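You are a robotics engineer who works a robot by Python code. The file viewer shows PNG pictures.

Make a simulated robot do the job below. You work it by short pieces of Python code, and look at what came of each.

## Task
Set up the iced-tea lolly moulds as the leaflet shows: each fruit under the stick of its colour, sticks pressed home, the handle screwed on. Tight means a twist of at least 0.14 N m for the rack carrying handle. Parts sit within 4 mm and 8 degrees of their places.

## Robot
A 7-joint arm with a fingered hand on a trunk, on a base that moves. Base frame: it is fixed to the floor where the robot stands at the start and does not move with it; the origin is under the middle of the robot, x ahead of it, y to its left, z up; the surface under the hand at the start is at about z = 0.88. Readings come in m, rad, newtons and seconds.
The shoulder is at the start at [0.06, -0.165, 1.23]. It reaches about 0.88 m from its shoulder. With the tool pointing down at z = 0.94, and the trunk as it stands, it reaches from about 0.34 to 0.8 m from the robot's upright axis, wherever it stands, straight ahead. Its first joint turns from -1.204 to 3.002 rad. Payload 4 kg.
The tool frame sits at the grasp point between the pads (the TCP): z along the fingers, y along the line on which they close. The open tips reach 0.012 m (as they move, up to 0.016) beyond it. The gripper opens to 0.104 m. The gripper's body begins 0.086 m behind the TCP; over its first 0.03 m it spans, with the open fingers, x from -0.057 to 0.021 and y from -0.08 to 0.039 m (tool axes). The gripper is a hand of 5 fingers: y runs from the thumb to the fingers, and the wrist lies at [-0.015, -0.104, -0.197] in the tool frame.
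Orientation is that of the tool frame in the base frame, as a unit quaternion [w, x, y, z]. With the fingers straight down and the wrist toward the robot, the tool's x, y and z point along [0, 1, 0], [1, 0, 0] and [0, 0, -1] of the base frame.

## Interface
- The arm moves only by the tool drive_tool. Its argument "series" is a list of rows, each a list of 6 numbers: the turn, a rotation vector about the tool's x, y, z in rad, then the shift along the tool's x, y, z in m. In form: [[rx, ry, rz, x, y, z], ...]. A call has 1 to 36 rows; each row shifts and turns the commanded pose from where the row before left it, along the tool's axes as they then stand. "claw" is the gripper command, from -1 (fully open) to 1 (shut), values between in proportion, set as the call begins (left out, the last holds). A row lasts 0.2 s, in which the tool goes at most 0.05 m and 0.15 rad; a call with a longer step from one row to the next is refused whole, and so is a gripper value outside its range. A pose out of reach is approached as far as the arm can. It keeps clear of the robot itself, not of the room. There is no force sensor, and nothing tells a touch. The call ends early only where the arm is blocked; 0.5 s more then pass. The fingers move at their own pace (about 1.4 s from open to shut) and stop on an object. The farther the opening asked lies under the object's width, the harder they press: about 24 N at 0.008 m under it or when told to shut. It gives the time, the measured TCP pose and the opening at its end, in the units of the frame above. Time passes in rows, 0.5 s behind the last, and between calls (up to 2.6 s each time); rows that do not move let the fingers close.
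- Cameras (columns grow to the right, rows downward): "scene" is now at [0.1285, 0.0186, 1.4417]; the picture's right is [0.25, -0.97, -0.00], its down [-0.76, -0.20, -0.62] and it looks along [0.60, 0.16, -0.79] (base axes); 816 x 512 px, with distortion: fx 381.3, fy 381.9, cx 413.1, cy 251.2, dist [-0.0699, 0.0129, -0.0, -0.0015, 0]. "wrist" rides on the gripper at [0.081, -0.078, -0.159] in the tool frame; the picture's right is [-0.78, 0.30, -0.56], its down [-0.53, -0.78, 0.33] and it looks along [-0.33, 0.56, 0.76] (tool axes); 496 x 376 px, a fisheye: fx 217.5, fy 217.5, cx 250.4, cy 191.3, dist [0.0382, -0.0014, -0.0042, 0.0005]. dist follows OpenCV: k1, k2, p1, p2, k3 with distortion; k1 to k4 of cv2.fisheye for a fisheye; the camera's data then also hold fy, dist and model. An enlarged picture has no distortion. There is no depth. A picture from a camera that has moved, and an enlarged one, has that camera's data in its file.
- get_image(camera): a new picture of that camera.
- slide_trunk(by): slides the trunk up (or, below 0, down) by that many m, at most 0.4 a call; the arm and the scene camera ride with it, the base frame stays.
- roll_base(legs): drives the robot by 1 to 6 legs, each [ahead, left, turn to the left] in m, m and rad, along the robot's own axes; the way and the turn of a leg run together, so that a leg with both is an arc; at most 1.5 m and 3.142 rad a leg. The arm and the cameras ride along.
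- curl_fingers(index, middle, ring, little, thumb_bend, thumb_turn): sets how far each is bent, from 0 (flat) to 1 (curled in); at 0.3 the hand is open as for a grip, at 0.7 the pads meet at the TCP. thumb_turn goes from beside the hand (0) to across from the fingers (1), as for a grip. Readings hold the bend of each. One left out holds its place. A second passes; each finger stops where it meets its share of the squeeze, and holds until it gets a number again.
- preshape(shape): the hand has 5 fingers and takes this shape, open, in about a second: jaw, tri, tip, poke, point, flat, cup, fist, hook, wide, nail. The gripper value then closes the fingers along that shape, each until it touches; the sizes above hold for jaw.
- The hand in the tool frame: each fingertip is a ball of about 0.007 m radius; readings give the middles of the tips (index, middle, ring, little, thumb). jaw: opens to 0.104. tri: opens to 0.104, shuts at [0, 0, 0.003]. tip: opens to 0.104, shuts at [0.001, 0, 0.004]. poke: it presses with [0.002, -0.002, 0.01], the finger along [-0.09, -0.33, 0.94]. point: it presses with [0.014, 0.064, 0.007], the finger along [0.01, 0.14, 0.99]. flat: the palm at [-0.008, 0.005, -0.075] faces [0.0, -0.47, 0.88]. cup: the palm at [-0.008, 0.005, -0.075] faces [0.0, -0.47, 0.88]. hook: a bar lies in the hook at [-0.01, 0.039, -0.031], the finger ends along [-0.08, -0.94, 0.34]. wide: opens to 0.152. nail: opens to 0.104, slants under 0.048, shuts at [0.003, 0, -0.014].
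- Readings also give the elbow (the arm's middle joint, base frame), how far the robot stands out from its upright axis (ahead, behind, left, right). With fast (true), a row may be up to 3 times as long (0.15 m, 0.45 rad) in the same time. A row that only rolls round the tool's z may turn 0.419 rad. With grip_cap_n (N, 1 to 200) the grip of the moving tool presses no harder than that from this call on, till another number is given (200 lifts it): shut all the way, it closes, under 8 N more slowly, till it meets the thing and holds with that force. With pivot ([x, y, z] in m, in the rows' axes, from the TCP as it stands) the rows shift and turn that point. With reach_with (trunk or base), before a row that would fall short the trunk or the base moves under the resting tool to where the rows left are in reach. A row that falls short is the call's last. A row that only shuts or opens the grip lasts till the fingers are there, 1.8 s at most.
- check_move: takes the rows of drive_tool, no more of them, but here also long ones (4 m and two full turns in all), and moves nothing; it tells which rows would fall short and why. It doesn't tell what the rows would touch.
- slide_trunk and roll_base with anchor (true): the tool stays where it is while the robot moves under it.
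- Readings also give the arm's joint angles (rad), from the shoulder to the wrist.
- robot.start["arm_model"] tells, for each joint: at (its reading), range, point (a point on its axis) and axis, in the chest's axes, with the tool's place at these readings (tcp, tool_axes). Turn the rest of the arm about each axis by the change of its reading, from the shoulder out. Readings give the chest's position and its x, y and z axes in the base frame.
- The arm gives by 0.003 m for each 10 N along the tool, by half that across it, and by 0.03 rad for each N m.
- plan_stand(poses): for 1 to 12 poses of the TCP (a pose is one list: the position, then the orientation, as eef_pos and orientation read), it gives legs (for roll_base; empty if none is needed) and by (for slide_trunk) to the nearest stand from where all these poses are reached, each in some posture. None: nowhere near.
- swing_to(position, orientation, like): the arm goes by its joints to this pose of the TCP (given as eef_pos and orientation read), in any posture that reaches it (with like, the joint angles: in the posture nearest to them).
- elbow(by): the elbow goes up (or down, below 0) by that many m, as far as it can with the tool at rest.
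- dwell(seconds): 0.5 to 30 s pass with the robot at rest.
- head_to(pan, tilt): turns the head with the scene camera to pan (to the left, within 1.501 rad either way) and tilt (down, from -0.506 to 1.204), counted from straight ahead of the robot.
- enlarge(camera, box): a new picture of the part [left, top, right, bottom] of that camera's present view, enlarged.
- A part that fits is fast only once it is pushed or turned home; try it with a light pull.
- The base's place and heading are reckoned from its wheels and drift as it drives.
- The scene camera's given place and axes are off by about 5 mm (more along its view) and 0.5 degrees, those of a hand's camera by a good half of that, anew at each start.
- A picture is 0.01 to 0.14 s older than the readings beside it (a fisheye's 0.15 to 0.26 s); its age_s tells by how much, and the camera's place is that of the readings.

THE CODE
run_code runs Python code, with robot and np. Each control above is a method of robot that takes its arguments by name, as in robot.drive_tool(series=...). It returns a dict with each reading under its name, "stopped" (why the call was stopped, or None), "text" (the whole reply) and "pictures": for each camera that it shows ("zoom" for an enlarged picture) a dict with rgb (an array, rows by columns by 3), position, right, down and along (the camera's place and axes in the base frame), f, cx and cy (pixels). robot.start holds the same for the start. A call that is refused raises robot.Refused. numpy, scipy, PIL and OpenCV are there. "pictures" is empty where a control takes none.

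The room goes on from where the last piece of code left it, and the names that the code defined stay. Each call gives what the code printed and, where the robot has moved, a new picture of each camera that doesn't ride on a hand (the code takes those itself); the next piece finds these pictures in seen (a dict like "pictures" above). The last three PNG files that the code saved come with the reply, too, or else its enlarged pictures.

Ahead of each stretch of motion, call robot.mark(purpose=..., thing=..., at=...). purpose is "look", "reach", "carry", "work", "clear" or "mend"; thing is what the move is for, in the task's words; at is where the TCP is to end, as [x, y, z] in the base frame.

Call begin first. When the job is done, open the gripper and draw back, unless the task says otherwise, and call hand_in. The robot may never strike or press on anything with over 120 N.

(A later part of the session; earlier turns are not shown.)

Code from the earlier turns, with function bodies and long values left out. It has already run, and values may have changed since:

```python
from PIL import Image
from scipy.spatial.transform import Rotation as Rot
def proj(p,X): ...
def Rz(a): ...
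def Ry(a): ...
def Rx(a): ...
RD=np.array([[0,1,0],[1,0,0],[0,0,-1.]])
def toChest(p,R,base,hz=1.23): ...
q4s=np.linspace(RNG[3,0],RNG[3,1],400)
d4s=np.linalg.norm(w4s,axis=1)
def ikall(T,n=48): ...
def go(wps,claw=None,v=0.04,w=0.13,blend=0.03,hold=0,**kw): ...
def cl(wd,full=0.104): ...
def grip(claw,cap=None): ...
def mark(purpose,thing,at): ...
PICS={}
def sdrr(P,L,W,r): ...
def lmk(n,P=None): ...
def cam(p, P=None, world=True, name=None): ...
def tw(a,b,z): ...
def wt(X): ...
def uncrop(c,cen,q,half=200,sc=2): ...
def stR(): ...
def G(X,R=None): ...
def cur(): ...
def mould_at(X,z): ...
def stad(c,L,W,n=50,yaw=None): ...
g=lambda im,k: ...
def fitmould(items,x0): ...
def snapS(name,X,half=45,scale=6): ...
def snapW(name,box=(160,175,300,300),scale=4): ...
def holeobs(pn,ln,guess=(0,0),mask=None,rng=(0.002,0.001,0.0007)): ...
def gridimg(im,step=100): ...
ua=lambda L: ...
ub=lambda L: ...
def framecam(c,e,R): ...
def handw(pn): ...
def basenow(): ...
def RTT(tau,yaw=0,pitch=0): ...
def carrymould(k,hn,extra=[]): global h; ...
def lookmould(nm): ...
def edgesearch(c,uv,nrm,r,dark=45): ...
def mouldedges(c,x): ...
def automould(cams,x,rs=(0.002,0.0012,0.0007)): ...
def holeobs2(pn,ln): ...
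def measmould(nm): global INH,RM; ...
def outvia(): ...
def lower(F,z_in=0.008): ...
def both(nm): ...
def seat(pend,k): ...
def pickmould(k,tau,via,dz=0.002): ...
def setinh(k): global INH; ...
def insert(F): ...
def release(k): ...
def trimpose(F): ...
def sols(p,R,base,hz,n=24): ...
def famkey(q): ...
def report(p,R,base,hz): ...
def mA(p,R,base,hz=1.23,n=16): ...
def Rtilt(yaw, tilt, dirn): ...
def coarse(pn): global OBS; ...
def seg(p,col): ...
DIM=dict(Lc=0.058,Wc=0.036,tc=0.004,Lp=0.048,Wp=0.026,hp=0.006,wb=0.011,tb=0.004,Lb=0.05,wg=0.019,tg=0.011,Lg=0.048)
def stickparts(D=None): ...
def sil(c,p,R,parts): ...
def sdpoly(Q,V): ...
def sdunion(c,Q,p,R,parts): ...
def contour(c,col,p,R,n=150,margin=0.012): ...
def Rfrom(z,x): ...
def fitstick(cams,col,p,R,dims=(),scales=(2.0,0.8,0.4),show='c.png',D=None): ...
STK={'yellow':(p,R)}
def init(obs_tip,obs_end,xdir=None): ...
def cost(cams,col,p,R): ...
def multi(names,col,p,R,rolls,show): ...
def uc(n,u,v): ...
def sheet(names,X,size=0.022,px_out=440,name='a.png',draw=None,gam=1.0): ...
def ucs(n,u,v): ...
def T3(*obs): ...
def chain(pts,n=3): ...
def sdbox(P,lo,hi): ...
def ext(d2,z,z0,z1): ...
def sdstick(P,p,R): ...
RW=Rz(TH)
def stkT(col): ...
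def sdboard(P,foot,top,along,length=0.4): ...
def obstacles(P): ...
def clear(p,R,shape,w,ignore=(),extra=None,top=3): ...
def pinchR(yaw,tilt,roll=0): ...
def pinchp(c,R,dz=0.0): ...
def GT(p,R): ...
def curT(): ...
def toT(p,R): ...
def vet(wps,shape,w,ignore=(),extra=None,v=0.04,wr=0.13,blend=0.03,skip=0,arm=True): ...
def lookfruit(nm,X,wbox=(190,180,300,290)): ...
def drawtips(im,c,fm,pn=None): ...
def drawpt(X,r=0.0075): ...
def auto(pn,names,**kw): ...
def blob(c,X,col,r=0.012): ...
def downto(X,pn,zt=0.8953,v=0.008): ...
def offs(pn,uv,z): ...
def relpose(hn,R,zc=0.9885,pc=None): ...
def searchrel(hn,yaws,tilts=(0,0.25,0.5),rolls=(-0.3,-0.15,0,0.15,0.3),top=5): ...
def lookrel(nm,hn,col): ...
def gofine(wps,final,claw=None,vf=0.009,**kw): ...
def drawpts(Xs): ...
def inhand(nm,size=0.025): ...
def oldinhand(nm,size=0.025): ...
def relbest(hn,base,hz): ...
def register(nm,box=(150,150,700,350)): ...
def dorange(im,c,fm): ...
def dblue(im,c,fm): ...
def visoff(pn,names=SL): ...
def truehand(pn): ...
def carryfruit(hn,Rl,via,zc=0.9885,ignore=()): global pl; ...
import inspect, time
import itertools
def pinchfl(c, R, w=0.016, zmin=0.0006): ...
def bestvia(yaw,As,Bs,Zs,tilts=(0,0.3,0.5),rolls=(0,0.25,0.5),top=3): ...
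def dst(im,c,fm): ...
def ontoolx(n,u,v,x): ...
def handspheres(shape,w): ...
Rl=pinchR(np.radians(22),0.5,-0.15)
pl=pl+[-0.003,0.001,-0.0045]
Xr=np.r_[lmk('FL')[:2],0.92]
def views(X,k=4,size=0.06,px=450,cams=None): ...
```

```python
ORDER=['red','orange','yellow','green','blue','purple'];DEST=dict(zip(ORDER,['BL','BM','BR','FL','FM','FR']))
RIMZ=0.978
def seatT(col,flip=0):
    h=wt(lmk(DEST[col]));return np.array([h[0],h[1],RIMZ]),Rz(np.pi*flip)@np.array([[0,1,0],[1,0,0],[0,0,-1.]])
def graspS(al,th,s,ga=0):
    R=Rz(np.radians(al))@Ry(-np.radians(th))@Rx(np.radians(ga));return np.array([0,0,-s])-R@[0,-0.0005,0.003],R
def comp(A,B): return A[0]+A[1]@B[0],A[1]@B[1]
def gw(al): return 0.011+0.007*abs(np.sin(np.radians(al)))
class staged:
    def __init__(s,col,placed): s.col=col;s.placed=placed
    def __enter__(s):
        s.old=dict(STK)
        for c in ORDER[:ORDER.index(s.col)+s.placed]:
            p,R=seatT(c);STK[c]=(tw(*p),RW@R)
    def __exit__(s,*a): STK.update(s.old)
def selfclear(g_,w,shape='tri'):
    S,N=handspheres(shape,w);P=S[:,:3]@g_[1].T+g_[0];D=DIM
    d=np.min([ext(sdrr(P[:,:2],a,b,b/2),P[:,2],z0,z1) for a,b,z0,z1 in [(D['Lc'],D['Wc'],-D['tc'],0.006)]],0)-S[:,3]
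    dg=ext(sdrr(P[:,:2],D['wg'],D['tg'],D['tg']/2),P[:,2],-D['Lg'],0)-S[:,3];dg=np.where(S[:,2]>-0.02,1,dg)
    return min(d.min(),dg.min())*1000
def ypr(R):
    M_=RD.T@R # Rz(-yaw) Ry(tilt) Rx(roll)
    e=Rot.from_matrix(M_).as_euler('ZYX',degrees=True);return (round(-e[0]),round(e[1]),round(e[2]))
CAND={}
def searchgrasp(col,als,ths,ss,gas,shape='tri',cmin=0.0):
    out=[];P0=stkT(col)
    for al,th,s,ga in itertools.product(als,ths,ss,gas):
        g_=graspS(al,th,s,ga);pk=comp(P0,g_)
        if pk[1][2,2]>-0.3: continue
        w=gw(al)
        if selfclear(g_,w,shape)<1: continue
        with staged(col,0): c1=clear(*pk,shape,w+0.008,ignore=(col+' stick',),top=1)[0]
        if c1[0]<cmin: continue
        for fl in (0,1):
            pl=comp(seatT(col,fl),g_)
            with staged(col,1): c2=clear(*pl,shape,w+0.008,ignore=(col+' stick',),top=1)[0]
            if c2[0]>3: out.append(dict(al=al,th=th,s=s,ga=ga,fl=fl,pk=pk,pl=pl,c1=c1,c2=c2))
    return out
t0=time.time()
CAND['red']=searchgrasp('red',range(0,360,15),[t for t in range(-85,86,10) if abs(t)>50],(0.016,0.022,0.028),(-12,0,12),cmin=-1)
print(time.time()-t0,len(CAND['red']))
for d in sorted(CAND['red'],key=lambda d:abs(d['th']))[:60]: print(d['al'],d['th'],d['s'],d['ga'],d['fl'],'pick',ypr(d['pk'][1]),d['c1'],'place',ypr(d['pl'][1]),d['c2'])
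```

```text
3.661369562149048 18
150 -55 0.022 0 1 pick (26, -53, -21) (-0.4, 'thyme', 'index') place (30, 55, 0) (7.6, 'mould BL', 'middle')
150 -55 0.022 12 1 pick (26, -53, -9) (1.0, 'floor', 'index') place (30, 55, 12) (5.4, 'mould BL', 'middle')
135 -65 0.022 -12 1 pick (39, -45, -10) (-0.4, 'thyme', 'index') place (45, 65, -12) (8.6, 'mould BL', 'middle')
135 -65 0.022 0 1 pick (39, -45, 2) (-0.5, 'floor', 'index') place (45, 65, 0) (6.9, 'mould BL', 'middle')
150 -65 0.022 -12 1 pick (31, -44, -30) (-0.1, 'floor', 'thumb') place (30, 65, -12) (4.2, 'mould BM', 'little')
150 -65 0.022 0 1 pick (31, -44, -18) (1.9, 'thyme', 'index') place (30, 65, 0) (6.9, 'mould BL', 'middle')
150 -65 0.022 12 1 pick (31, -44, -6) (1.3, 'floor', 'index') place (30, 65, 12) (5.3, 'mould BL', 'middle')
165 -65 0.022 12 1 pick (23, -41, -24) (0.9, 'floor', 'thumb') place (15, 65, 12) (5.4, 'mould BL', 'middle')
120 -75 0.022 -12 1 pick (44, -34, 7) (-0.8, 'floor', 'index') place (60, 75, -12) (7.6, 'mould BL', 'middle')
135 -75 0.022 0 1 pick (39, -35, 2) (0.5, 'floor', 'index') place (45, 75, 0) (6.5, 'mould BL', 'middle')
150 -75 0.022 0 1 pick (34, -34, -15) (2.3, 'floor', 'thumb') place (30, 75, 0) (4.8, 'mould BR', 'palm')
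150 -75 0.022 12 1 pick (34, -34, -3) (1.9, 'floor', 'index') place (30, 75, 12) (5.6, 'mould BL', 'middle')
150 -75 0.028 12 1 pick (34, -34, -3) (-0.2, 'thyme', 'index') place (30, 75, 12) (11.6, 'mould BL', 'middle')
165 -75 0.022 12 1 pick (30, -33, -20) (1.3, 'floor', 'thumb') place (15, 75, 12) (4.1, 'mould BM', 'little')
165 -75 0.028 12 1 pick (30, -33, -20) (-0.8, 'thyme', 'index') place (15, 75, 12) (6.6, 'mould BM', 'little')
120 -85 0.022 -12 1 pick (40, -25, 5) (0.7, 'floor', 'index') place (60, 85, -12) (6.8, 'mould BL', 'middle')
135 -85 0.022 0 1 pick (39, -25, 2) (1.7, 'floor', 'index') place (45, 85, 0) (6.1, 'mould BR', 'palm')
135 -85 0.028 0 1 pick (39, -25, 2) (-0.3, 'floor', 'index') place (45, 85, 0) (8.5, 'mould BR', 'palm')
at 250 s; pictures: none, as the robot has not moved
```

```python
t0=time.time()
for col in ('orange','yellow','blue','purple'):
    CAND[col]=searchgrasp(col,(75,90,105,255,270,285),[t for t in range(-85,86,10) if abs(t)>30],(0.022,0.027),(0,),cmin=0)
    print(col,len(CAND[col]),round(time.time()-t0))
    for d in sorted(CAND[col],key=lambda d:abs(d['th'])):
        if d['al'] in (90,270): print('  ',d['al'],d['th'],d['s'],d['ga'],d['fl'],'pick',ypr(d['pk'][1]),d['c1'],'place',ypr(d['pl'][1]),d['c2'])
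```

```text
orange 40 2
   90 -35 0.027 0 0 pick (-69, -35, 8) (2.7, 'rim', 'index') place (-90, 35, 0) (14.3, 'mould BM', 'middle')
   90 -35 0.027 0 1 pick (-69, -35, 8) (2.7, 'rim', 'index') place (90, 35, 0) (14.3, 'mould BM', 'middle')
   270 35 0.022 0 0 pick (111, 35, -8) (1.5, 'rim', 'middle') place (90, -35, 0) (9.3, 'mould BM', 'index')
   270 35 0.022 0 1 pick (111, 35, -8) (1.5, 'rim', 'middle') place (-90, -35, 0) (9.3, 'mould BM', 'index')
   270 35 0.027 0 0 pick (111, 35, -8) (3.0, 'rim', 'middle') place (90, -35, 0) (14.3, 'mould BM', 'index')
   270 35 0.027 0 1 pick (111, 35, -8) (3.0, 'rim', 'middle') place (-90, -35, 0) (14.3, 'mould BM', 'index')
   270 45 0.022 0 0 pick (109, 25, -7) (2.2, 'rim', 'thumb') place (90, -45, 0) (8.3, 'mould BM', 'index')
   270 45 0.022 0 1 pick (109, 25, -7) (2.2, 'rim', 'thumb') place (-90, -45, 0) (5.0, 'wall', 'camera')
   270 45 0.027 0 0 pick (109, 25, -7) (4.0, 'rim', 'thumb') place (90, -45, 0) (13.3, 'mould BM', 'index')
   270 45 0.027 0 1 pick (109, 25, -7) (4.0, 'rim', 'thumb') place (-90, -45, 0) (5.0, 'wall', 'camera')
   270 55 0.022 0 0 pick (108, 15, -7) (2.2, 'rim', 'thumb') place (90, -55, 0) (7.5, 'mould BM', 'index')
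   270 55 0.027 0 0 pick (108, 15, -7) (4.0, 'rim', 'thumb') place (90, -55, 0) (12.5, 'mould BM', 'index')
   270 65 0.022 0 0 pick (107, 5, -6) (2.2, 'rim', 'thumb') place (90, -65, 0) (6.9, 'mould BM', 'index')
   270 65 0.027 0 0 pick (107, 5, -6) (4.0, 'rim', 'thumb') place (90, -65, 0) (11.9, 'mould BM', 'index')
   270 75 0.022 0 0 pick (106, -5, -6) (2.2, 'rim', 'thumb') place (90, -75, 0) (6.5, 'mould BM', 'index')
   270 75 0.027 0 0 pick (106, -5, -6) (4.0, 'rim', 'thumb') place (90, -75, 0) (11.5, 'mould BM', 'index')
   270 85 0.022 0 0 pick (105, -15, -7) (2.2, 'rim', 'thumb') place (90, -85, 0) (5.6, 'mould FM', 'index')
   270 85 0.027 0 0 pick (105, -15, -7) (4.0, 'rim', 'thumb') place (90, -85, 0) (10.6, 'mould FM', 'index')
yellow 30 3
   270 35 0.022 0 0 pick (73, 38, -1) (0.2, 'rim', 'middle') place (90, -35, 0) (9.3, 'mould BR', 'index')
   270 35 0.022 0 1 pick (73, 38, -1) (0.2, 'rim', 'middle') place (-90, -35, 0) (9.3, 'mould BR', 'index')
   270 35 0.027 0 0 pick (73, 38, -1) (4.7, 'rim', 'thumb') place (90, -35, 0) (14.3, 'mould BR', 'index')
   270 35 0.027 0 1 pick (73, 38, -1) (4.7, 'rim', 'thumb') place (-90, -35, 0) (14.3, 'mould BR', 'index')
   90 -45 0.027 0 0 pick (-107, -28, 1) (0.1, 'rim', 'index') place (-90, 45, 0) (13.3, 'mould BR', 'middle')
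   270 45 0.022 0 0 pick (73, 28, -1) (1.7, 'rim', 'middle') place (90, -45, 0) (8.3, 'mould BR', 'index')
   270 45 0.022 0 1 pick (73, 28, -1) (1.7, 'rim', 'middle') place (-90, -45, 0) (5.0, 'wall', 'camera')
   270 45 0.027 0 0 pick (73, 28, -1) (4.7, 'rim', 'thumb') place (90, -45, 0) (13.3, 'mould BR', 'index')
   270 45 0.027 0 1 pick (73, 28, -1) (4.7, 'rim', 'thumb') place (-90, -45, 0) (5.0, 'wall', 'camera')
   90 -55 0.022 0 0 pick (-107, -18, 1) (0.0, 'rim', 'index') place (-90, 55, 0) (5.8, 'mould FR', 'little')
   90 -55 0.027 0 0 pick (-107, -18, 1) (1.4, 'rim', 'index') place (-90, 55, 0) (10.5, 'mould FR', 'little')
   270 55 0.022 0 0 pick (73, 18, -1) (3.1, 'rim', 'middle') place (90, -55, 0) (7.5, 'mould BR', 'index')
   270 55 0.027 0 0 pick (73, 18, -1) (4.7, 'rim', 'thumb') place (90, -55, 0) (12.5, 'mould BR', 'index')
   270 65 0.022 0 0 pick (73, 8, -1) (4.5, 'rim', 'middle') place (90, -65, 0) (6.9, 'mould BR', 'index')
   270 65 0.027 0 0 pick (73, 8, -1) (4.7, 'rim', 'thumb') place (90, -65, 0) (11.9, 'mould BR', 'index')
   270 75 0.022 0 0 pick (73, -2, -1) (3.1, 'rim', 'index') place (90, -75, 0) (6.5, 'mould BR', 'index')
   270 75 0.027 0 0 pick (73, -2, -1) (4.2, 'rim', 'index') place (90, -75, 0) (11.5, 'mould BR', 'index')
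   270 85 0.022 0 0 pick (73, -12, -1) (1.6, 'rim', 'index') place (90, -85, 0) (5.6, 'mould FR', 'index')
   270 85 0.027 0 0 pick (73, -12, -1) (2.8, 'rim', 'index') place (90, -85, 0) (10.6, 'mould FR', 'index')
blue 3 3
   270 75 0.022 0 0 pick (10, 28, 0) (0.2, 'floor', 'middle') place (90, -75, 0) (6.5, 'mould FM', 'index')
   270 85 0.022 0 0 pick (10, 18, 0) (1.5, 'floor', 'middle') place (90, -85, 0) (6.3, 'mould FM', 'index')
   270 85 0.027 0 0 pick (10, 18, 0) (0.3, 'floor', 'middle') place (90, -85, 0) (11.3, 'mould FM', 'index')
purple 0 4
at 250 s; pictures: none, as the robot has not moved
```

```python
def show(L,n=30,key=lambda d:(abs(d['th']),-d['c1'][0])):
    for d in sorted(L,key=key)[:n]: print('  ',d['al'],d['th'],d['s'],d['ga'],d['fl'],'pick',ypr(d['pk'][1]),d['c1'],'place',ypr(d['pl'][1]),d['c2'])
for shape in ('tri','tip'):
  for col in ('blue','purple'):
    L=searchgrasp(col,(90,270),[t for t in range(-85,86,10) if abs(t)>30],(0.016,0.019,0.022),(-10,0,10),shape=shape,cmin=-2.5 if col=='purple' else 0);CAND[col+shape]=L
    print(shape,col,len(L));show(L,14)
  L=searchgrasp('green',(75,90,105,255,270,285),range(-60,61,15),(0.02,0.028),(0,),shape=shape,cmin=3);CAND['green'+shape]=L;print(shape,'green',len(L));show([d for d in L if d['al'] in (90,270)],24)
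```

```text
tri blue 6
   270 65 0.019 -10 0 pick (10, 38, -10) (2.4, 'floor', 'thumb') place (90, -65, -10) (5.3, 'mould FM', 'index')
   270 65 0.022 -10 0 pick (10, 38, -10) (1.7, 'floor', 'thumb') place (90, -65, -10) (8.3, 'mould FM', 'index')
   270 75 0.022 -10 0 pick (10, 28, -10) (1.4, 'floor', 'thumb') place (90, -75, -10) (7.4, 'mould FM', 'index')
   270 75 0.022 0 0 pick (10, 28, 0) (0.2, 'floor', 'middle') place (90, -75, 0) (6.5, 'mould FM', 'index')
   270 85 0.022 0 0 pick (10, 18, 0) (1.5, 'floor', 'middle') place (90, -85, 0) (6.3, 'mould FM', 'index')
   270 85 0.022 -10 0 pick (10, 18, -10) (1.1, 'stand', 'thumb') place (90, -85, -10) (6.7, 'mould FM', 'index')
tri purple 10
   270 65 0.019 -10 0 pick (-100, 40, -10) (0.5, 'floor', 'middle') place (90, -65, -10) (5.3, 'mould FR', 'index')
   270 65 0.022 -10 0 pick (-100, 40, -10) (-0.3, 'floor', 'middle') place (90, -65, -10) (8.3, 'mould FR', 'index')
   90 -75 0.022 -10 0 pick (80, -30, -10) (-0.0, 'floor', 'thumb') place (-90, 75, -10) (3.3, 'leaflet2', 'palm')
   270 75 0.022 -10 0 pick (-100, 30, -10) (-0.1, 'floor', 'thumb') place (90, -75, -10) (7.4, 'mould FR', 'index')
   90 -75 0.022 0 0 pick (80, -30, 0) (-1.8, 'floor', 'index') place (-90, 75, 0) (6.5, 'mould FR', 'middle')
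   270 75 0.022 0 0 pick (-100, 30, 0) (-1.8, 'floor', 'middle') place (90, -75, 0) (6.5, 'mould FR', 'index')
   90 -85 0.022 -10 0 pick (80, -20, -10) (-0.3, 'floor', 'thumb') place (-90, 85, -10) (6.7, 'mould FR', 'middle')
   270 85 0.022 -10 0 pick (-100, 20, -10) (-0.3, 'floor', 'thumb') place (90, -85, -10) (6.7, 'mould FR', 'index')
   90 -85 0.022 0 0 pick (80, -20, 0) (-0.5, 'floor', 'index') place (-90, 85, 0) (6.4, 'mould FR', 'middle')
   270 85 0.022 0 0 pick (-100, 20, 0) (-0.5, 'floor', 'middle') place (90, -85, 0) (6.3, 'mould FR', 'index')
tri green 3
   270 -30 0.02 0 0 pick (-7, 10, 0) (6.4, 'handle', 'index') place (90, 30, 0) (6.2, 'red stick', 'little')
   270 -30 0.028 0 0 pick (-7, 10, 0) (5.3, 'handle', 'index') place (90, 30, 0) (9.2, 'red stick', 'little')
tip blue 34
   270 55 0.016 0 0 pick (11, 48, -1) (2.0, 'stand', 'palm') place (90, -55, 0) (7.6, 'mould FM', 'index')
   270 55 0.019 0 0 pick (11, 48, -1) (1.5, 'stand', 'palm') place (90, -55, 0) (10.6, 'mould FM', 'index')
   270 55 0.019 0 1 pick (11, 48, -1) (1.5, 'stand', 'palm') place (-90, -55, 0) (5.4, 'orange stick', 'palm')
   270 55 0.016 10 0 pick (11, 48, 9) (1.1, 'floor', 'little') place (90, -55, 10) (5.7, 'mould FM', 'index')
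   270 55 0.022 0 0 pick (11, 48, -1) (1.1, 'stand', 'palm') place (90, -55, 0) (13.6, 'mould FM', 'index')
   270 55 0.022 0 1 pick (11, 48, -1) (1.1, 'stand', 'palm') place (-90, -55, 0) (8.4, 'orange stick', 'palm')
   270 55 0.019 10 0 pick (11, 48, 9) (0.4, 'floor', 'little') place (90, -55, 10) (8.7, 'mould FM', 'index')
   270 65 0.016 0 0 pick (10, 38, 0) (5.8, 'floor', 'thumb') place (90, -65, 0) (7.7, 'mould FM', 'index')
   270 65 0.019 0 0 pick (10, 38, 0) (5.1, 'floor', 'thumb') place (90, -65, 0) (10.7, 'mould FM', 'index')
   270 65 0.022 0 0 pick (10, 38, 0) (4.4, 'floor', 'thumb') place (90, -65, 0) (13.7, 'mould FM', 'index')
   270 65 0.016 10 0 pick (10, 38, 10) (3.7, 'floor', 'index') place (90, -65, 10) (6.2, 'mould FM', 'index')
   270 65 0.019 10 0 pick (10, 38, 10) (3.0, 'floor', 'index') place (90, -65, 10) (9.2, 'mould FM', 'index')
   270 65 0.019 -10 0 pick (10, 38, -10) (2.4, 'floor', 'thumb') place (90, -65, -10) (10.1, 'mould FM', 'thumb')
   270 65 0.016 -10 0 pick (10, 38, -10) (2.3, 'stand', 'thumb') place (90, -65, -10) (7.1, 'mould FM', 'thumb')
tip purple 63
   90 -45 0.016 0 0 pick (80, -60, 0) (3.6, 'floor', 'index') place (-90, 45, 0) (8.5, 'mould FR', 'thumb')
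   90 -45 0.019 0 0 pick (80, -60, 0) (2.8, 'floor', 'index') place (-90, 45, 0) (11.5, 'mould FR', 'thumb')
   90 -45 0.022 0 0 pick (80, -60, 0) (2.0, 'floor', 'index') place (-90, 45, 0) (14.5, 'mould FR', 'thumb')
   90 -45 0.016 10 0 pick (80, -60, 10) (1.9, 'floor', 'index') place (-90, 45, 10) (6.6, 'mould FR', 'index')
   90 -45 0.019 10 0 pick (80, -60, 10) (1.1, 'floor', 'index') place (-90, 45, 10) (9.6, 'mould FR', 'index')
   90 -45 0.022 10 0 pick (80, -60, 10) (0.3, 'floor', 'index') place (-90, 45, 10) (12.6, 'mould FR', 'index')
   90 -55 0.016 0 0 pick (80, -50, 0) (3.6, 'floor', 'index') place (-90, 55, 0) (8.5, 'mould FR', 'thumb')
   90 -55 0.019 0 0 pick (80, -50, 0) (2.8, 'floor', 'index') place (-90, 55, 0) (11.5, 'mould FR', 'thumb')
   90 -55 0.022 0 0 pick (80, -50, 0) (2.0, 'floor', 'index') place (-90, 55, 0) (14.5, 'mould FR', 'thumb')
   90 -55 0.016 10 0 pick (80, -50, 10) (1.4, 'floor', 'index') place (-90, 55, 10) (7.3, 'mould FR', 'index')
   90 -55 0.019 10 0 pick (80, -50, 10) (0.6, 'floor', 'index') place (-90, 55, 10) (10.3, 'mould FR', 'index')
   90 -55 0.022 10 0 pick (80, -50, 10) (-0.2, 'floor', 'index') place (-90, 55, 10) (13.3, 'mould FR', 'index')
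   270 65 0.016 0 0 pick (-100, 40, 0) (4.5, 'floor', 'thumb') place (90, -65, 0) (7.7, 'mould FR', 'index')
   270 65 0.019 0 0 pick (-100, 40, 0) (3.7, 'floor', 'thumb') place (90, -65, 0) (10.7, 'mould FR', 'index')
tip green 4
   270 -30 0.02 0 0 pick (-7, 10, 0) (7.1, 'handle', 'index') place (90, 30, 0) (6.2, 'red stick', 'little')
   270 -30 0.028 0 0 pick (-7, 10, 0) (6.5, 'handle', 'index') place (90, 30, 0) (9.2, 'red stick', 'little')
at 250 s; pictures: none, as the robot has not moved
```

```python
L=searchgrasp('red',range(90,200,15),[t for t in range(-85,-30,10)],(0.014,0.018,0.022),(-12,0,12),shape='tip',cmin=1);print(len(L));show([d for d in L if d['ga']==0 and d['s']==0.018],30)
L2_=searchgrasp('red',range(0,360,15),[t for t in range(45,90,10)],(0.014,0.018),(-12,0,12),shape='tip',cmin=0);print('type A',len(L2_));show(L2_,20)
def mB(p,R,base,hz,n=12):
    o=[x for x in sols(p,R,base,hz,n)]
    if not o: return -1,None
    b=max(o,key=lambda x:x[1]);return round(float(b[1]),2),b[0]
t0=time.time();d=L[0]
for i in range(20): mB(*d['pl'],(0.04,0.2,0.7),1.23)
print((time.time()-t0)/20)
```

```text
70
   135 -55 0.018 0 1 pick (40, -55, 3) (3.8, 'thyme', 'index') place (45, 55, 0) (10.5, 'mould BL', 'thumb')
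   150 -55 0.018 0 1 pick (26, -53, -21) (3.1, 'floor', 'camera') place (30, 55, 0) (10.5, 'mould BL', 'thumb')
   135 -65 0.018 0 1 pick (39, -45, 2) (6.2, 'floor', 'index') place (45, 65, 0) (10.5, 'mould BL', 'thumb')
   150 -65 0.018 0 1 pick (31, -44, -18) (3.7, 'floor', 'thumb') place (30, 65, 0) (10.5, 'mould BL', 'thumb')
   120 -65 0.018 0 1 pick (48, -44, 22) (1.6, 'floor', 'index') place (60, 65, 0) (10.5, 'mould BL', 'thumb')
   135 -75 0.018 0 1 pick (39, -35, 2) (6.2, 'floor', 'index') place (45, 75, 0) (10.5, 'mould BL', 'thumb')
   120 -75 0.018 0 1 pick (44, -34, 19) (1.6, 'floor', 'index') place (60, 75, 0) (10.5, 'mould BL', 'thumb')
   135 -85 0.018 0 1 pick (39, -25, 2) (6.3, 'floor', 'index') place (45, 85, 0) (4.7, 'mould BR', 'palm')
   120 -85 0.018 0 1 pick (40, -25, 17) (1.7, 'floor', 'index') place (60, 85, 0) (10.4, 'mould BL', 'thumb')
type A 2
   300 75 0.014 -12 0 pick (-136, 34, -31) (0.8, 'floor', 'thumb') place (60, -75, -12) (5.5, 'mould BL', 'thumb')
   0 75 0.014 -12 1 pick (-153, 30, 36) (0.3, 'rim', 'index') place (-180, -75, -12) (5.6, 'mould BL', 'thumb')
4.0912628173828124e-05
at 250 s; pictures: none, as the robot has not moved
```

```python
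print(d4s.max(),d4s[-1],[(round(float(q4s[i]),2),round(float(d4s[i]),3)) for i in range(0,len(q4s),len(q4s)//12)])
GR={'red':[(135,-55,0.018,0,1),(135,-65,0.018,0,1),(150,-60,0.018,0,1),(120,-65,0.018,0,1)],
 'orange':[(270,45,0.024,0,0),(270,60,0.024,0,0),(270,72,0.024,0,0)],
 'yellow':[(270,40,0.024,0,0),(270,55,0.024,0,0),(270,70,0.024,0,0)],
 'green':[(270,-30,0.024,0,0),(270,-22,0.024,0,0)],
 'blue':[(270,65,0.019,0,0),(270,72,0.019,0,0)],
 'purple':[(270,68,0.019,0,0),(90,-50,0.019,0,0),(90,-62,0.019,0,0)]}
def poses(col,gp):
    g_=graspS(*gp[:4]);return comp(stkT(col),g_),comp(seatT(col,gp[4]),g_)
def mB(p,R,base,hz,n=12):
    T=toChest(p,R,base,hz);o=[x for x in ikall(T,n) if x[0][2]<0.3 and x[0][0]>0.1]
    if not o: return -1,None
    b=max(o,key=lambda x:x[1]);return round(float(b[1]),2),b[0]
STANDS=[(a,b,ps,hz) for a in (0.045,) for b in (-0.1,0.0,0.1,0.2,0.3,0.4) for ps in (0,0.3,0.6,0.9,1.2) for hz in (1.15,1.25)]
TAB={};t0=time.time()
for col in ('red','orange','yellow'):
    for gp in GR[col]:
        pk,pl=poses(col,gp)
        for S_ in STANDS: TAB[col,gp,S_]=(mB(*pk,S_[:3],S_[3],10)[0],mB(*pl,S_[:3],S_[3],10)[0])
        bb=sorted(STANDS,key=lambda S_:-min(TAB[col,gp,S_]))[:5];print(col,gp,[(S_[1:],TAB[col,gp,S_]) for S_ in bb])
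print(time.time()-t0)
```

```text
0.6612887986365176 0.242720877583398 [(0.03, 0.661), (0.24, 0.66), (0.44, 0.653), (0.65, 0.638), (0.85, 0.617), (1.06, 0.59), (1.26, 0.556), (1.47, 0.517), (1.67, 0.472), (1.88, 0.422), (2.08, 0.368), (2.29, 0.31), (2.49, 0.248)]
red (135, -55, 0.018, 0, 1) [((0.1, 0.6, 1.15), (0.17, 0.25)), ((0.0, 1.2, 1.25), (0.14, 0.51)), ((0.4, 0.3, 1.25), (0.07, 0.61)), ((0.0, 1.2, 1.15), (0.05, 0.7)), ((0.1, 0.9, 1.15), (0.05, 0.82))]
red (135, -65, 0.018, 0, 1) [((0.0, 1.2, 1.25), (0.13, 0.26)), ((0.1, 0.9, 1.25), (0.11, 0.51)), ((0.2, 0.6, 1.25), (0.1, 0.45)), ((0.1, 1.2, 1.25), (0.05, 0.72)), ((0.2, 0.6, 1.15), (0.03, 0.71))]
red (150, -60, 0.018, 0, 1) [((-0.1, 1.2, 1.15), (0.29, 0.59)), ((-0.1, 1.2, 1.25), (0.34, 0.28)), ((0.0, 0.9, 1.15), (0.28, 0.8)), ((0.3, 0, 1.25), (0.26, 0.31)), ((0.0, 1.2, 1.15), (0.2, 1.06))]
red (120, -65, 0.018, 0, 1) [((0.1, 1.2, 1.15), (0.09, 0.39)), ((0.2, 0.9, 1.15), (0.04, 0.48)), ((-0.1, 0, 1.15), (-1, -1)), ((-0.1, 0, 1.25), (-1, -1)), ((-0.1, 0.3, 1.15), (-1, -1))]
orange (270, 45, 0.024, 0, 0) [((-0.1, 0.9, 1.25), (0.2, 0.87)), ((-0.1, 0.9, 1.15), (0.19, 0.9)), ((-0.1, 1.2, 1.15), (0.17, 0.94)), ((-0.1, 0.6, 1.15), (0.15, 0.34)), ((-0.1, 0, 1.15), (-1, -1))]
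orange (270, 60, 0.024, 0, 0) [((-0.1, 1.2, 1.25), (0.57, 1.11)), ((-0.1, 0.9, 1.15), (0.52, 0.87)), ((-0.1, 1.2, 1.15), (0.5, 0.95)), ((-0.1, 0.6, 1.15), (0.37, 0.41)), ((0.0, 0.6, 1.25), (0.37, 0.73))]
orange (270, 72, 0.024, 0, 0) [((-0.1, 0.9, 1.25), (0.87, 0.81)), ((-0.1, 0.9, 1.15), (0.73, 0.84)), ((-0.1, 1.2, 1.25), (0.69, 1.12)), ((0.0, 0.9, 1.15), (0.53, 0.93)), ((0.0, 0.6, 1.25), (0.52, 0.71))]
yellow (270, 40, 0.024, 0, 0) [((-0.1, 1.2, 1.15), (0.8, 0.92)), ((0.0, 0.9, 1.25), (0.75, 0.91)), ((0.0, 0.6, 1.25), (0.73, 0.93)), ((0.0, 1.2, 1.15), (0.71, 0.73)), ((-0.1, 0.6, 1.25), (0.65, 0.68))]
yellow (270, 55, 0.024, 0, 0) [((0.1, 0.3, 1.25), (0.86, 0.84)), ((-0.1, 0.9, 1.25), (0.8, 1.06)), ((0.1, 0.6, 1.25), (0.84, 0.77)), ((-0.1, 0.9, 1.15), (0.74, 0.94)), ((0.0, 0.6, 1.25), (0.72, 0.95))]
yellow (270, 70, 0.024, 0, 0) [((-0.1, 0.9, 1.25), (1.0, 1.05)), ((-0.1, 0.9, 1.15), (0.93, 0.99)), ((0.0, 0.6, 1.25), (0.9, 0.95)), ((0.0, 0.6, 1.15), (0.91, 0.89)), ((0.1, 0.3, 1.25), (0.82, 0.85))]
10.888284921646118
at 250 s; pictures: none, as the robot has not moved
```

```python
t0=time.time()
for col in ('green','blue','purple'):
    for gp in GR[col]:
        pk,pl=poses(col,gp)
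        for S_ in STANDS: TAB[col,gp,S_]=(mB(*pk,S_[:3],S_[3],10)[0],mB(*pl,S_[:3],S_[3],10)[0])
        bb=sorted(STANDS,key=lambda S_:-min(TAB[col,gp,S_]))[:5];print(col,gp,[(S_[1:],TAB[col,gp,S_]) for S_ in bb])
print(time.time()-t0)
for S_ in STANDS:
    row=[max((TAB[c,gp,S_] for gp in GR[c]),key=min) for c in ORDER]
    if sum(min(r)>0.2 for r in row)>=3: print(S_[1:],row)
```

```text
green (270, -30, 0.024, 0, 0) [((0.4, 0.3, 1.15), (0.49, 0.49)), ((0.4, 0.3, 1.25), (0.49, 0.59)), ((0.3, 0.3, 1.25), (0.49, 0.48)), ((0.4, 0.6, 1.25), (0.45, 0.66)), ((0.3, 0.3, 1.15), (0.44, 0.49))]
green (270, -22, 0.024, 0, 0) [((0.4, 0.3, 1.25), (0.52, 0.72)), ((0.3, 0.3, 1.25), (0.5, 0.68)), ((0.3, 0.3, 1.15), (0.46, 0.57)), ((0.4, 0, 1.15), (0.64, 0.45)), ((0.4, 0, 1.25), (0.68, 0.43))]
blue (270, 65, 0.019, 0, 0) [((0.3, 0, 1.25), (0.86, 0.65)), ((0.0, 0.6, 1.25), (0.64, 0.72)), ((0.0, 1.2, 1.25), (0.59, 0.64)), ((0.2, 0, 1.25), (1.07, 0.59)), ((0.2, 0, 1.15), (0.93, 0.58))]
blue (270, 72, 0.019, 0, 0) [((0.3, 0, 1.25), (0.92, 0.65)), ((0.2, 0, 1.15), (0.92, 0.59)), ((0.2, 0, 1.25), (1.1, 0.59)), ((0.0, 0.6, 1.25), (0.58, 0.71)), ((0.0, 0.9, 1.25), (0.56, 0.83))]
purple (270, 68, 0.019, 0, 0) [((0.4, 0, 1.15), (0.23, 0.4)), ((0.4, 0.3, 1.25), (0.2, 0.37)), ((-0.1, 0.6, 1.25), (0.18, 0.67)), ((0.3, 0.9, 1.25), (0.35, 0.18)), ((0.1, 0, 1.25), (0.16, 0.55))]
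purple (90, -50, 0.019, 0, 0) [((0.3, 0, 1.15), (0.57, 0.3)), ((0.4, 0.3, 1.25), (0.36, 0.29)), ((0.2, 0.3, 1.15), (0.27, 0.26)), ((0.3, 0.3, 1.25), (0.35, 0.23)), ((0.4, 0, 1.15), (0.67, 0.2))]
purple (90, -62, 0.019, 0, 0) [((0.4, 0.3, 1.25), (0.5, 0.43)), ((0.4, 0.3, 1.15), (0.46, 0.32)), ((0.3, 0.6, 1.25), (0.3, 0.28)), ((0.3, 0, 1.15), (0.62, 0.27)), ((0.3, 0.3, 1.25), (0.62, 0.27))]
9.448554754257202
(-0.1, 0.9, 1.15) [(0.19, -1), (0.73, 0.84), (0.93, 0.99), (0.48, -1), (0.36, 0.84), (-1, 0.76)]
(-0.1, 0.9, 1.25) [(0.1, -1), (0.87, 0.81), (1.0, 1.05), (0.64, -1), (0.52, 0.81), (-1, 0.88)]
(-0.1, 1.2, 1.15) [(0.29, 0.59), (0.5, 0.95), (0.8, 0.92), (0.44, -1), (0.26, 0.78), (-1, 0.58)]
(-0.1, 1.2, 1.25) [(0.34, 0.28), (0.69, 1.12), (0.41, 0.9), (0.38, -1), (0.5, 0.89), (0.07, 0.69)]
(0.0, 0.3, 1.15) [(0.02, -1), (0.41, 0.33), (0.61, 0.6), (0.64, -1), (0.59, 0.36), (0.05, 0.6)]
(0.0, 0.3, 1.25) [(0.1, -1), (0.49, 0.28), (0.74, 0.57), (0.68, -1), (0.73, 0.34), (0.14, 0.6)]
(0.0, 0.6, 1.15) [(0.14, -1), (0.4, 0.77), (0.91, 0.89), (0.56, -1), (0.5, 0.74), (-1, 0.66)]
(0.0, 0.6, 1.25) [(0.09, -1), (0.52, 0.71), (0.9, 0.95), (0.61, -1), (0.64, 0.72), (0.06, 0.18)]
(0.0, 0.9, 1.15) [(0.28, 0.8), (0.53, 0.93), (0.55, 0.83), (0.47, -1), (0.37, 0.73), (-1, 0.46)]
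(0.0, 0.9, 1.25) [(0.23, -1), (0.48, 1.04), (0.75, 0.91), (0.4, -1), (0.56, 0.83), (0.13, 0.15)]
(0.0, 1.2, 1.15) [(0.2, 1.06), (0.47, 0.74), (0.71, 0.73), (0.35, 0.55), (0.29, 0.54), (0.01, 0.14)]
(0.0, 1.2, 1.25) [(0.14, 0.51), (0.35, 0.86), (0.73, 0.67), (0.39, -1), (0.59, 0.64), (0.03, 0.15)]
(0.1, 0.6, 1.25) [(0.03, 0.7), (0.34, 0.95), (0.84, 0.77), (0.46, -1), (0.42, 0.72), (0.26, 0.14)]
(0.1, 0.9, 1.15) [(0.05, 0.82), (0.28, 0.64), (0.74, 0.54), (0.3, 0.54), (0.35, 0.43), (0.12, 0.15)]
(0.1, 1.2, 1.15) [(0.09, 0.39), (-1, 0.65), (0.59, 0.56), (0.26, 0.73), (0.37, 0.28), (-1, 0.11)]
(0.2, 0.3, 1.15) [(0.13, 0.68), (-1, 0.85), (0.83, 0.65), (0.49, -1), (0.5, 0.54), (0.27, 0.26)]
(0.2, 0.6, 1.15) [(0.05, 0.8), (-1, 0.77), (0.61, 0.55), (0.37, 0.57), (0.54, 0.37), (0.14, 0.19)]
(0.2, 0.6, 1.25) [(0.1, 0.45), (-1, 0.81), (0.73, 0.61), (0.41, 0.61), (0.71, 0.48), (0.46, 0.24)]
(0.2, 0.9, 1.15) [(0.04, 0.48), (-1, 0.6), (0.42, 0.55), (0.25, 0.65), (0.35, 0.21), (0.21, 0.17)]
(0.2, 0.9, 1.25) [(0.0, 0.71), (-1, 0.64), (0.45, 0.58), (0.3, 0.62), (0.64, 0.33), (0.1, 0.08)]
(0.3, 0, 1.15) [(0.04, 0.43), (-1, 0.77), (0.7, 0.73), (0.62, -1), (0.74, 0.55), (0.57, 0.3)]
(0.3, 0, 1.25) [(0.26, 0.31), (-1, 0.73), (0.65, 0.84), (0.67, -1), (0.86, 0.65), (0.53, 0.19)]
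(0.3, 0.3, 1.15) [(0.01, 0.63), (-1, 0.8), (0.72, 0.54), (0.46, 0.57), (0.23, 0.34), (0.35, 0.18)]
(0.3, 0.3, 1.25) [(0.16, 0.84), (-1, 0.85), (0.85, 0.65), (0.5, 0.68), (-1, 0.47), (0.62, 0.27)]
(0.3, 0.6, 1.15) [(-1, 0.82), (-1, 0.62), (0.39, 0.47), (0.33, 0.57), (0.59, 0.19), (0.21, 0.24)]
(0.3, 0.6, 1.25) [(0.07, 0.89), (-1, 0.66), (0.53, 0.09), (0.37, 0.6), (0.49, 0.32), (0.3, 0.28)]
(0.4, 0, 1.15) [(-1, -1), (-1, 0.92), (0.27, 0.7), (0.64, 0.45), (0.53, 0.43), (0.23, 0.4)]
(0.4, 0.3, 1.15) [(-1, 0.69), (-1, 0.72), (0.51, 0.53), (0.49, 0.49), (-1, 0.26), (0.46, 0.32)]
(0.4, 0.3, 1.25) [(0.07, 0.61), (-1, 0.76), (0.54, 0.64), (0.52, 0.72), (0.44, 0.37), (0.5, 0.43)]
at 250 s; pictures: none, as the robot has not moved
```

```python
t0=time.time();res=[]
for gp in [(135,-60,0.018,0,1),(142,-60,0.018,0,1),(150,-60,0.018,0,1),(142,-66,0.018,0,1)]:
    pk,pl=poses('red',gp)
    for S_ in itertools.product((0.0,0.045),(-0.06,0.0,0.06,0.12),(0.7,0.85,1.0,1.15),(1.15,1.2,1.27)):
        m2,q2=mB(*pl,S_[:3],S_[3],12)
        if m2<0.25: continue
        m1,q1=mB(*pk,S_[:3],S_[3],24)
        if m1>0: res.append((min(m1,m2),gp[:2],S_,m1,m2,q1.round(2).tolist(),q2.round(2).tolist()))
res.sort(key=lambda r:-r[0])
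for al in (135,142,150):
    for r in [r for r in res if r[1][0]==al][:4]: print(r)
print(time.time()-t0)
pk,pl=poses('red',(138,-60,0.018,0,1));res=[]
for S_ in itertools.product((-0.2,-0.1,0.0,0.045),(-0.04,0.1,0.2,0.3),(0,0.3,0.6,0.9),(1.2,1.3)):
    m1,q1=mB(*pk,S_[:3],S_[3],16)
    if m1>0: res.append((m1,S_,q1.round(2).tolist()))
res.sort(key=lambda r:-r[0]);print(res[:6]);print(mB(*pk,basenow(),1.27,24))
```

```text
(0.25, (135, -60), (0.0, 0.06, 1.15, 1.15), 0.25, 0.4, [0.15, -0.13, -0.03, 2.24, 2.02, 1.75, 2.72], [1.21, 0.9, -0.69, 0.43, 2.04, -1.12, -0.09])
(0.22, (135, -60), (0.045, 0.0, 1.15, 1.2), 0.22, 0.52, [0.15, -0.18, -0.18, 2.02, -1.19, -1.76, -0.17], [1.09, 0.82, -0.72, 0.55, 2.08, -0.94, -0.05])
(0.19, (135, -60), (0.045, 0.06, 1.0, 1.15), 0.19, 0.73, [0.13, -0.21, -0.31, 2.2, 1.91, 1.8, 2.77], [1.13, 0.83, -0.77, 0.77, 2.02, -0.97, 0.11])
(0.18, (135, -60), (0.045, 0.06, 0.85, 1.2), 0.18, 0.42, [1.77, 0.23, -2.32, 2.04, -2.04, 1.83, -1.4], [1.23, 0.54, -0.91, 0.45, 2.13, -0.98, -0.12])
(0.26, (142, -60), (0.045, 0.0, 1.0, 1.27), 0.26, 0.36, [0.12, 0.02, -0.5, 1.84, -1.05, -1.74, 0.22], [1.11, 0.57, -0.85, 0.39, 2.18, -0.78, -0.18])
(0.24, (142, -60), (0.0, 0.06, 1.0, 1.15), 0.24, 0.56, [0.11, -0.16, -0.21, 2.21, -1.14, -1.63, -0.32], [1.21, 0.78, -0.79, 0.6, 2.0, -0.93, 0.09])
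(0.24, (142, -66), (0.0, 0.06, 1.0, 1.15), 0.24, 0.51, [0.12, -0.16, -0.17, 2.26, -1.04, -1.67, -0.32], [1.19, 0.77, -0.79, 0.54, 2.14, -0.94, 0.02])
(0.23, (142, -66), (0.0, 0.0, 1.15, 1.15), 0.23, 0.29, [0.22, -0.18, -0.05, 2.16, -1.08, -1.66, -0.28], [1.25, 0.78, -0.76, 0.33, 2.14, -0.96, -0.06])
(0.36, (150, -60), (0.0, 0.0, 1.0, 1.2), 0.36, 0.44, [0.14, 0.04, -0.42, 1.99, -1.07, -1.65, 0.09], [1.2, 0.63, -0.86, 0.47, 1.99, -0.71, 0.1])
(0.35, (150, -60), (0.0, 0.06, 0.7, 1.15), 0.35, 0.36, [0.19, -0.05, -0.62, 2.09, -1.05, -1.65, -0.1], [1.36, 0.36, -0.99, 0.4, 2.01, -0.79, 0.11])
(0.35, (150, -60), (0.045, -0.06, 1.15, 1.27), 0.35, 0.52, [0.14, 0.02, -0.41, 1.75, -1.13, -1.66, 0.34], [1.02, 0.7, -0.79, 0.55, 2.04, -0.54, 0.08])
(0.31, (150, -60), (0.0, 0.06, 0.85, 1.15), 0.31, 0.66, [0.15, 0.03, -0.51, 2.18, -1.05, -1.7, -0.09], [1.23, 0.64, -0.9, 0.7, 1.89, -0.75, 0.3])
8.85652470588684
[(0.8, (-0.2, 0.3, 0.3, 1.3), [0.41, 0.46, -0.71, 1.65, -0.35, -1.2, 0.13]), (0.73, (-0.2, 0.3, 0, 1.3), [1.06, 0.32, -1.66, 1.45, -0.01, -1.21, 0.63]), (0.7, (-0.2, 0.3, 0.6, 1.3), [0.12, 0.69, -0.41, 1.82, -0.32, -1.25, 0.24]), (0.68, (-0.2, 0.1, 0.9, 1.3), [0.23, 0.3, -0.13, 1.6, -0.62, -1.32, 0.08]), (0.68, (-0.1, 0.3, 0, 1.3), [0.46, 0.32, -1.09, 1.78, -0.42, -1.33, 0.19]), (0.67, (-0.2, 0.2, 0.6, 1.3), [0.23, 0.26, -0.28, 1.65, -0.57, -1.22, -0.02])]
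(0.23, array([ 1.4817, -0.1743, -2.2254,  1.4084, -2.2572,  1.7401, -1.7207]))
at 250 s; pictures: none, as the robot has not moved
```

```python
t0=time.time()
for gp in [(135,-60,0.018,0,1),(150,-60,0.018,0,1),(170,-60,0.018,0,1)]:
    pk,pl=poses('red',gp);res=[]
    for S_ in itertools.product((0.045,),(-0.04,0.05,0.15,0.25,0.35),(0.0,0.3,0.6,0.8,1.0),(1.15,1.27,1.35)):
        m2,q2=mA(*pl,S_[:3],S_[3],20)
        if m2>0: res.append((m2,S_,q2.round(2).tolist(),mA(*pk,S_[:3],S_[3],20)[0]))
    res.sort(key=lambda r:-r[0]);print(gp,ypr(pl[1]))
    for r in res[:5]+[r for r in res if r[1][1]<0.1][:4]: print('   ',r)
def allsol(p,R,base,hz,n=24):
    for x in ikall(toChest(p,R,base,hz),n):
        if x[0][2]<0.3 and x[0][0]>0.1 and x[1]>0.1: print('     ',x[0].round(2),round(x[1],2),'elbow z',round(x[2][2]+hz,2))
for col,gp in (('orange',(270,55,0.024,0,0)),):
    pk,pl=poses(col,gp);print(col,'pick');allsol(*pk,(0.04,-0.04,0.8),1.25,16);print('place');allsol(*pl,(0.04,-0.04,0.8),1.25,16)
```

```text
(135, -60, 0.018, 0, 1) (45, 60, 0)
    (0.68, (0.045, 0.35, 1.0, 1.35), [0.66, 1.28, -1.31, 0.83, 0.1, 1.05, 2.32], -1)
    (0.64, (0.045, 0.25, 1.0, 1.35), [0.97, 1.12, -1.61, 0.78, 0.15, 0.93, 2.36], 0.02)
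    (0.64, (0.045, 0.35, 0.8, 1.35), [1.04, 1.04, -1.67, 0.73, 0.07, 1.05, 2.36], -1)
    (0.58, (0.045, 0.25, 0.8, 1.35), [1.12, 0.83, -1.75, 0.62, 0.1, 0.97, 2.42], -1)
    (0.54, (0.045, 0.35, 1.0, 1.27), [0.83, 1.46, -1.37, 1.06, 0.03, 0.98, 2.46], -1)
    (0.24, (0.045, 0.05, 1.0, 1.15), [1.71, 0.81, -2.29, 0.73, 0.27, 0.8, 2.76], 0.18)
(150, -60, 0.018, 0, 1) (30, 60, 0)
    (0.6, (0.045, 0.25, 1.0, 1.35), [0.57, 1.26, -1.09, 1.14, 0.1, 0.5, 2.4], -1)
    (0.57, (0.045, 0.35, 0.3, 1.35), [1.25, 0.46, -1.96, 0.68, 0.2, 0.77, 2.43], -1)
    (0.56, (0.045, 0.35, 0.8, 1.35), [0.72, 1.2, -1.23, 1.11, -0.03, 0.63, 2.44], -1)
    (0.53, (0.045, 0.15, 0.6, 1.35), [1.23, 0.43, -1.92, 0.58, 0.29, 0.58, 2.47], -1)
    (0.52, (0.045, 0.15, 1.0, 1.35), [0.89, 1.06, -1.37, 1.0, 0.06, 0.42, 2.48], -1)
    (0.5, (0.045, 0.05, 1.0, 1.15), [0.93, 0.88, -0.59, 1.12, -1.57, 0.72, -2.5], 0.05)
    (0.41, (0.045, 0.05, 0.8, 1.15), [1.14, 0.62, -0.83, 0.94, -1.5, 0.7, -2.59], 0.07)
    (0.37, (0.045, -0.04, 1.0, 1.15), [1.18, 0.64, -0.78, 0.75, -1.52, 0.68, -2.63], 0.06)
    (0.37, (0.045, 0.05, 1.0, 1.35), [1.03, 0.78, -1.43, 0.68, -0.08, 0.44, 2.63], -1)
(170, -60, 0.018, 0, 1) (10, 60, 0)
    (0.99, (0.045, 0.25, 0.3, 1.15), [1.33, 0.59, -1.39, 1.36, -1.83, 0.42, -1.84], -1)
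    (0.92, (0.045, 0.25, 0.3, 1.27), [1.16, 0.52, -1.45, 1.21, -1.72, 0.21, -2.07], -1)
    (0.88, (0.045, 0.25, 0.6, 1.15), [1.16, 1.02, -1.2, 1.58, -1.99, 0.44, -1.68], -1)
    (0.88, (0.045, 0.35, 0.3, 1.15), [1.27, 0.83, -1.31, 1.49, -1.57, 0.43, -2.13], -1)
    (0.84, (0.045, 0.25, 0.6, 1.27), [0.73, 0.84, -0.83, 1.44, -2.02, 0.38, -1.98], -1)
    (0.76, (0.045, -0.04, 0.8, 1.15), [1.49, 0.49, -1.65, 0.91, -2.11, 0.33, -1.3], 0.06)
    (0.74, (0.045, 0.05, 0.6, 1.15), [1.52, 0.47, -1.71, 1.08, -2.12, 0.31, -1.26], 0.02)
    (0.65, (0.045, -0.04, 0.8, 1.27), [1.18, 0.37, -1.3, 0.68, -2.18, 0.22, -1.6], -1)
    (0.65, (0.045, 0.05, 0.8, 1.35), [0.75, 0.43, -0.61, 0.9, -2.22, 0.31, -2.15], -1)
orange pick
      [ 1.33  1.29 -2.13  0.57 -0.29  1.66  1.18] 0.35 elbow z 1.21
      [ 0.94  1.31 -1.37  0.57 -0.65  1.71  1.28] 0.3 elbow z 1.19
      [ 0.94  1.31 -1.37  0.57  2.49 -1.71 -1.86] 0.3 elbow z 1.19
      [ 0.62  1.26 -0.69  0.57 -1.02  1.79  1.36] 0.21 elbow z 1.16
      [ 0.62  1.26 -0.69  0.57  2.12 -1.79 -1.78] 0.21 elbow z 1.16
      [ 0.49  1.16 -0.19  0.57 -1.38  1.9   1.4 ] 0.11 elbow z 1.14
      [ 0.49  1.16 -0.19  0.57  1.76 -1.9  -1.74] 0.11 elbow z 1.14
place
      [ 1.67  0.43 -2.19  1.18 -2.65  0.62 -2.56] 0.21 elbow z 1.27
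      [ 1.67  0.43 -2.19  1.18  0.49 -0.62  0.58] 0.38 elbow z 1.27
      [ 1.46  0.51 -1.76  1.18 -2.71  0.72 -2.89] 0.11 elbow z 1.21
      [ 1.46  0.51 -1.76  1.18  0.43 -0.72  0.25] 0.81 elbow z 1.21
      [ 1.21  0.5  -1.31  1.18  0.33 -0.8  -0.05] 0.9 elbow z 1.15
      [ 1.    0.41 -0.89  1.18  0.2  -0.86 -0.35] 0.81 elbow z 1.09
      [ 0.86  0.24 -0.51  1.18  0.07 -0.89 -0.64] 0.65 elbow z 1.05
      [ 0.79  0.04 -0.17  1.18 -0.07 -0.89 -0.93] 0.45 elbow z 1.03
      [ 0.79 -0.17  0.16  1.18 -0.21 -0.86 -1.22] 0.23 elbow z 1.03
at 250 s; pictures: none, as the robot has not moved
```

```python
gp=(137,-63,0.019,0,1);g_=graspS(*gp[:4]);pk,plc=poses('red',gp);print(pk[0],ypr(pk[1]),ypr(plc[1]),mB(*pk,basenow(),1.27,24))
pg,Rg=pk;p0,R0=curT()
pre=pg-Rg[:,2]*0.022+[0,0,0.012]
wps=[GT(p0+[0,0,0.04],R0),GT([0.56,0.36,1.05],pinchR(np.radians(28),0.0,-0.1)),GT([0.45,0.3,1.0],pinchR(np.radians(35),-0.6,0)),GT(pg-Rg[:,2]*0.035+[0,0,0.03],Rg)]
ok=vet(wps+[GT(pre,Rg),GT(pg+[0,0,0.01]-Rg[:,2]*0.005,Rg),GT(pg,Rg)],'tip',0.03,ignore=('tipfloor',),wr=0.14,v=0.04,skip=1)
print(clear(pg,Rg,'tip',0.03,top=5))
```

```text
[0.437  0.2838 0.9008] (38, -47, -1) (43, 63, 0) (0.25, array([ 1.5042, -0.1541, -2.2181,  1.434 , -2.2313,  1.6968, -1.6985]))
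14 rows; least clearances [((6.3, 'red stick', 'thumb'), 13), ((9.6, 'red stick', 'thumb'), 12), ((25.7, 'red stick', 'thumb'), 11)]
every row is in reach

[(6.3, 'red stick', 'thumb'), (6.5, 'floor', 'index'), (7.0, 'rim', 'thumb'), (8.1, 'thyme', 'index'), (55.6, 'rings', 'thumb')]
at 250 s; pictures: scene
```

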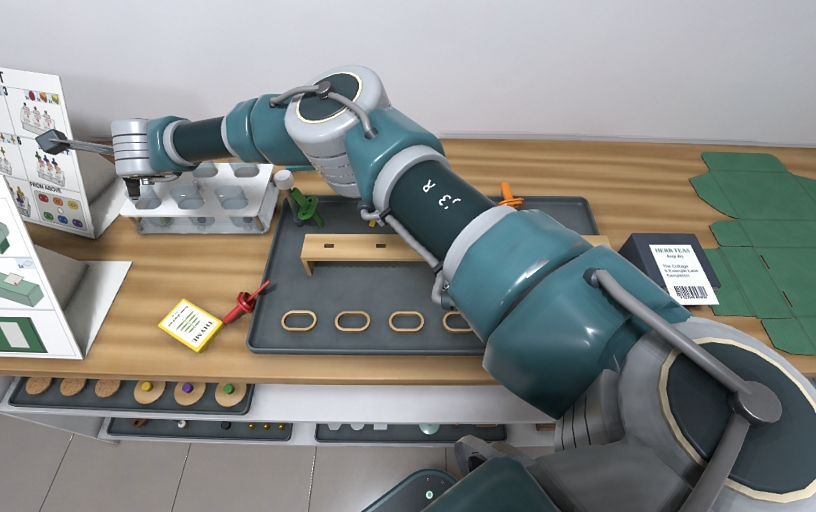

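```python
snapS('Y0',STK['red'][0],half=42)
mark('reach','red stick',GT(pg,Rg)[0])
gofine(wps,[GT(pre,Rg)],claw=cl(0.03),w=0.14,v=0.04)
snapS('Y1',STK['red'][0],half=42);snapW('Y1w',(170,150,330,310),4)
p,R,_=fitstick([cam(n) for n in ('Y0','Y1w','MW1','A1w')],'red',*STK['red'],scales=(1.0,0.5),show='c.png');print(wt(p),wt(R[:,2]),wt(R[:,0]))
```

```text
t 254.4 pos [0.386  0.3437 0.9295] err mm [0.1 0.2 1.7] rot [ 0.003  0.007 -0.001] w 0.0277 q [1.401, -0.096, -1.984, 1.459, -2.41, 1.881, -1.833]  
red median res mm 0.47 {}
[0.4493 0.2686 0.9044] [ 0.5782 -0.7344  0.3554] [-0.7186 -0.252   0.6482]
at 254 s; pictures: scene, c.png
```

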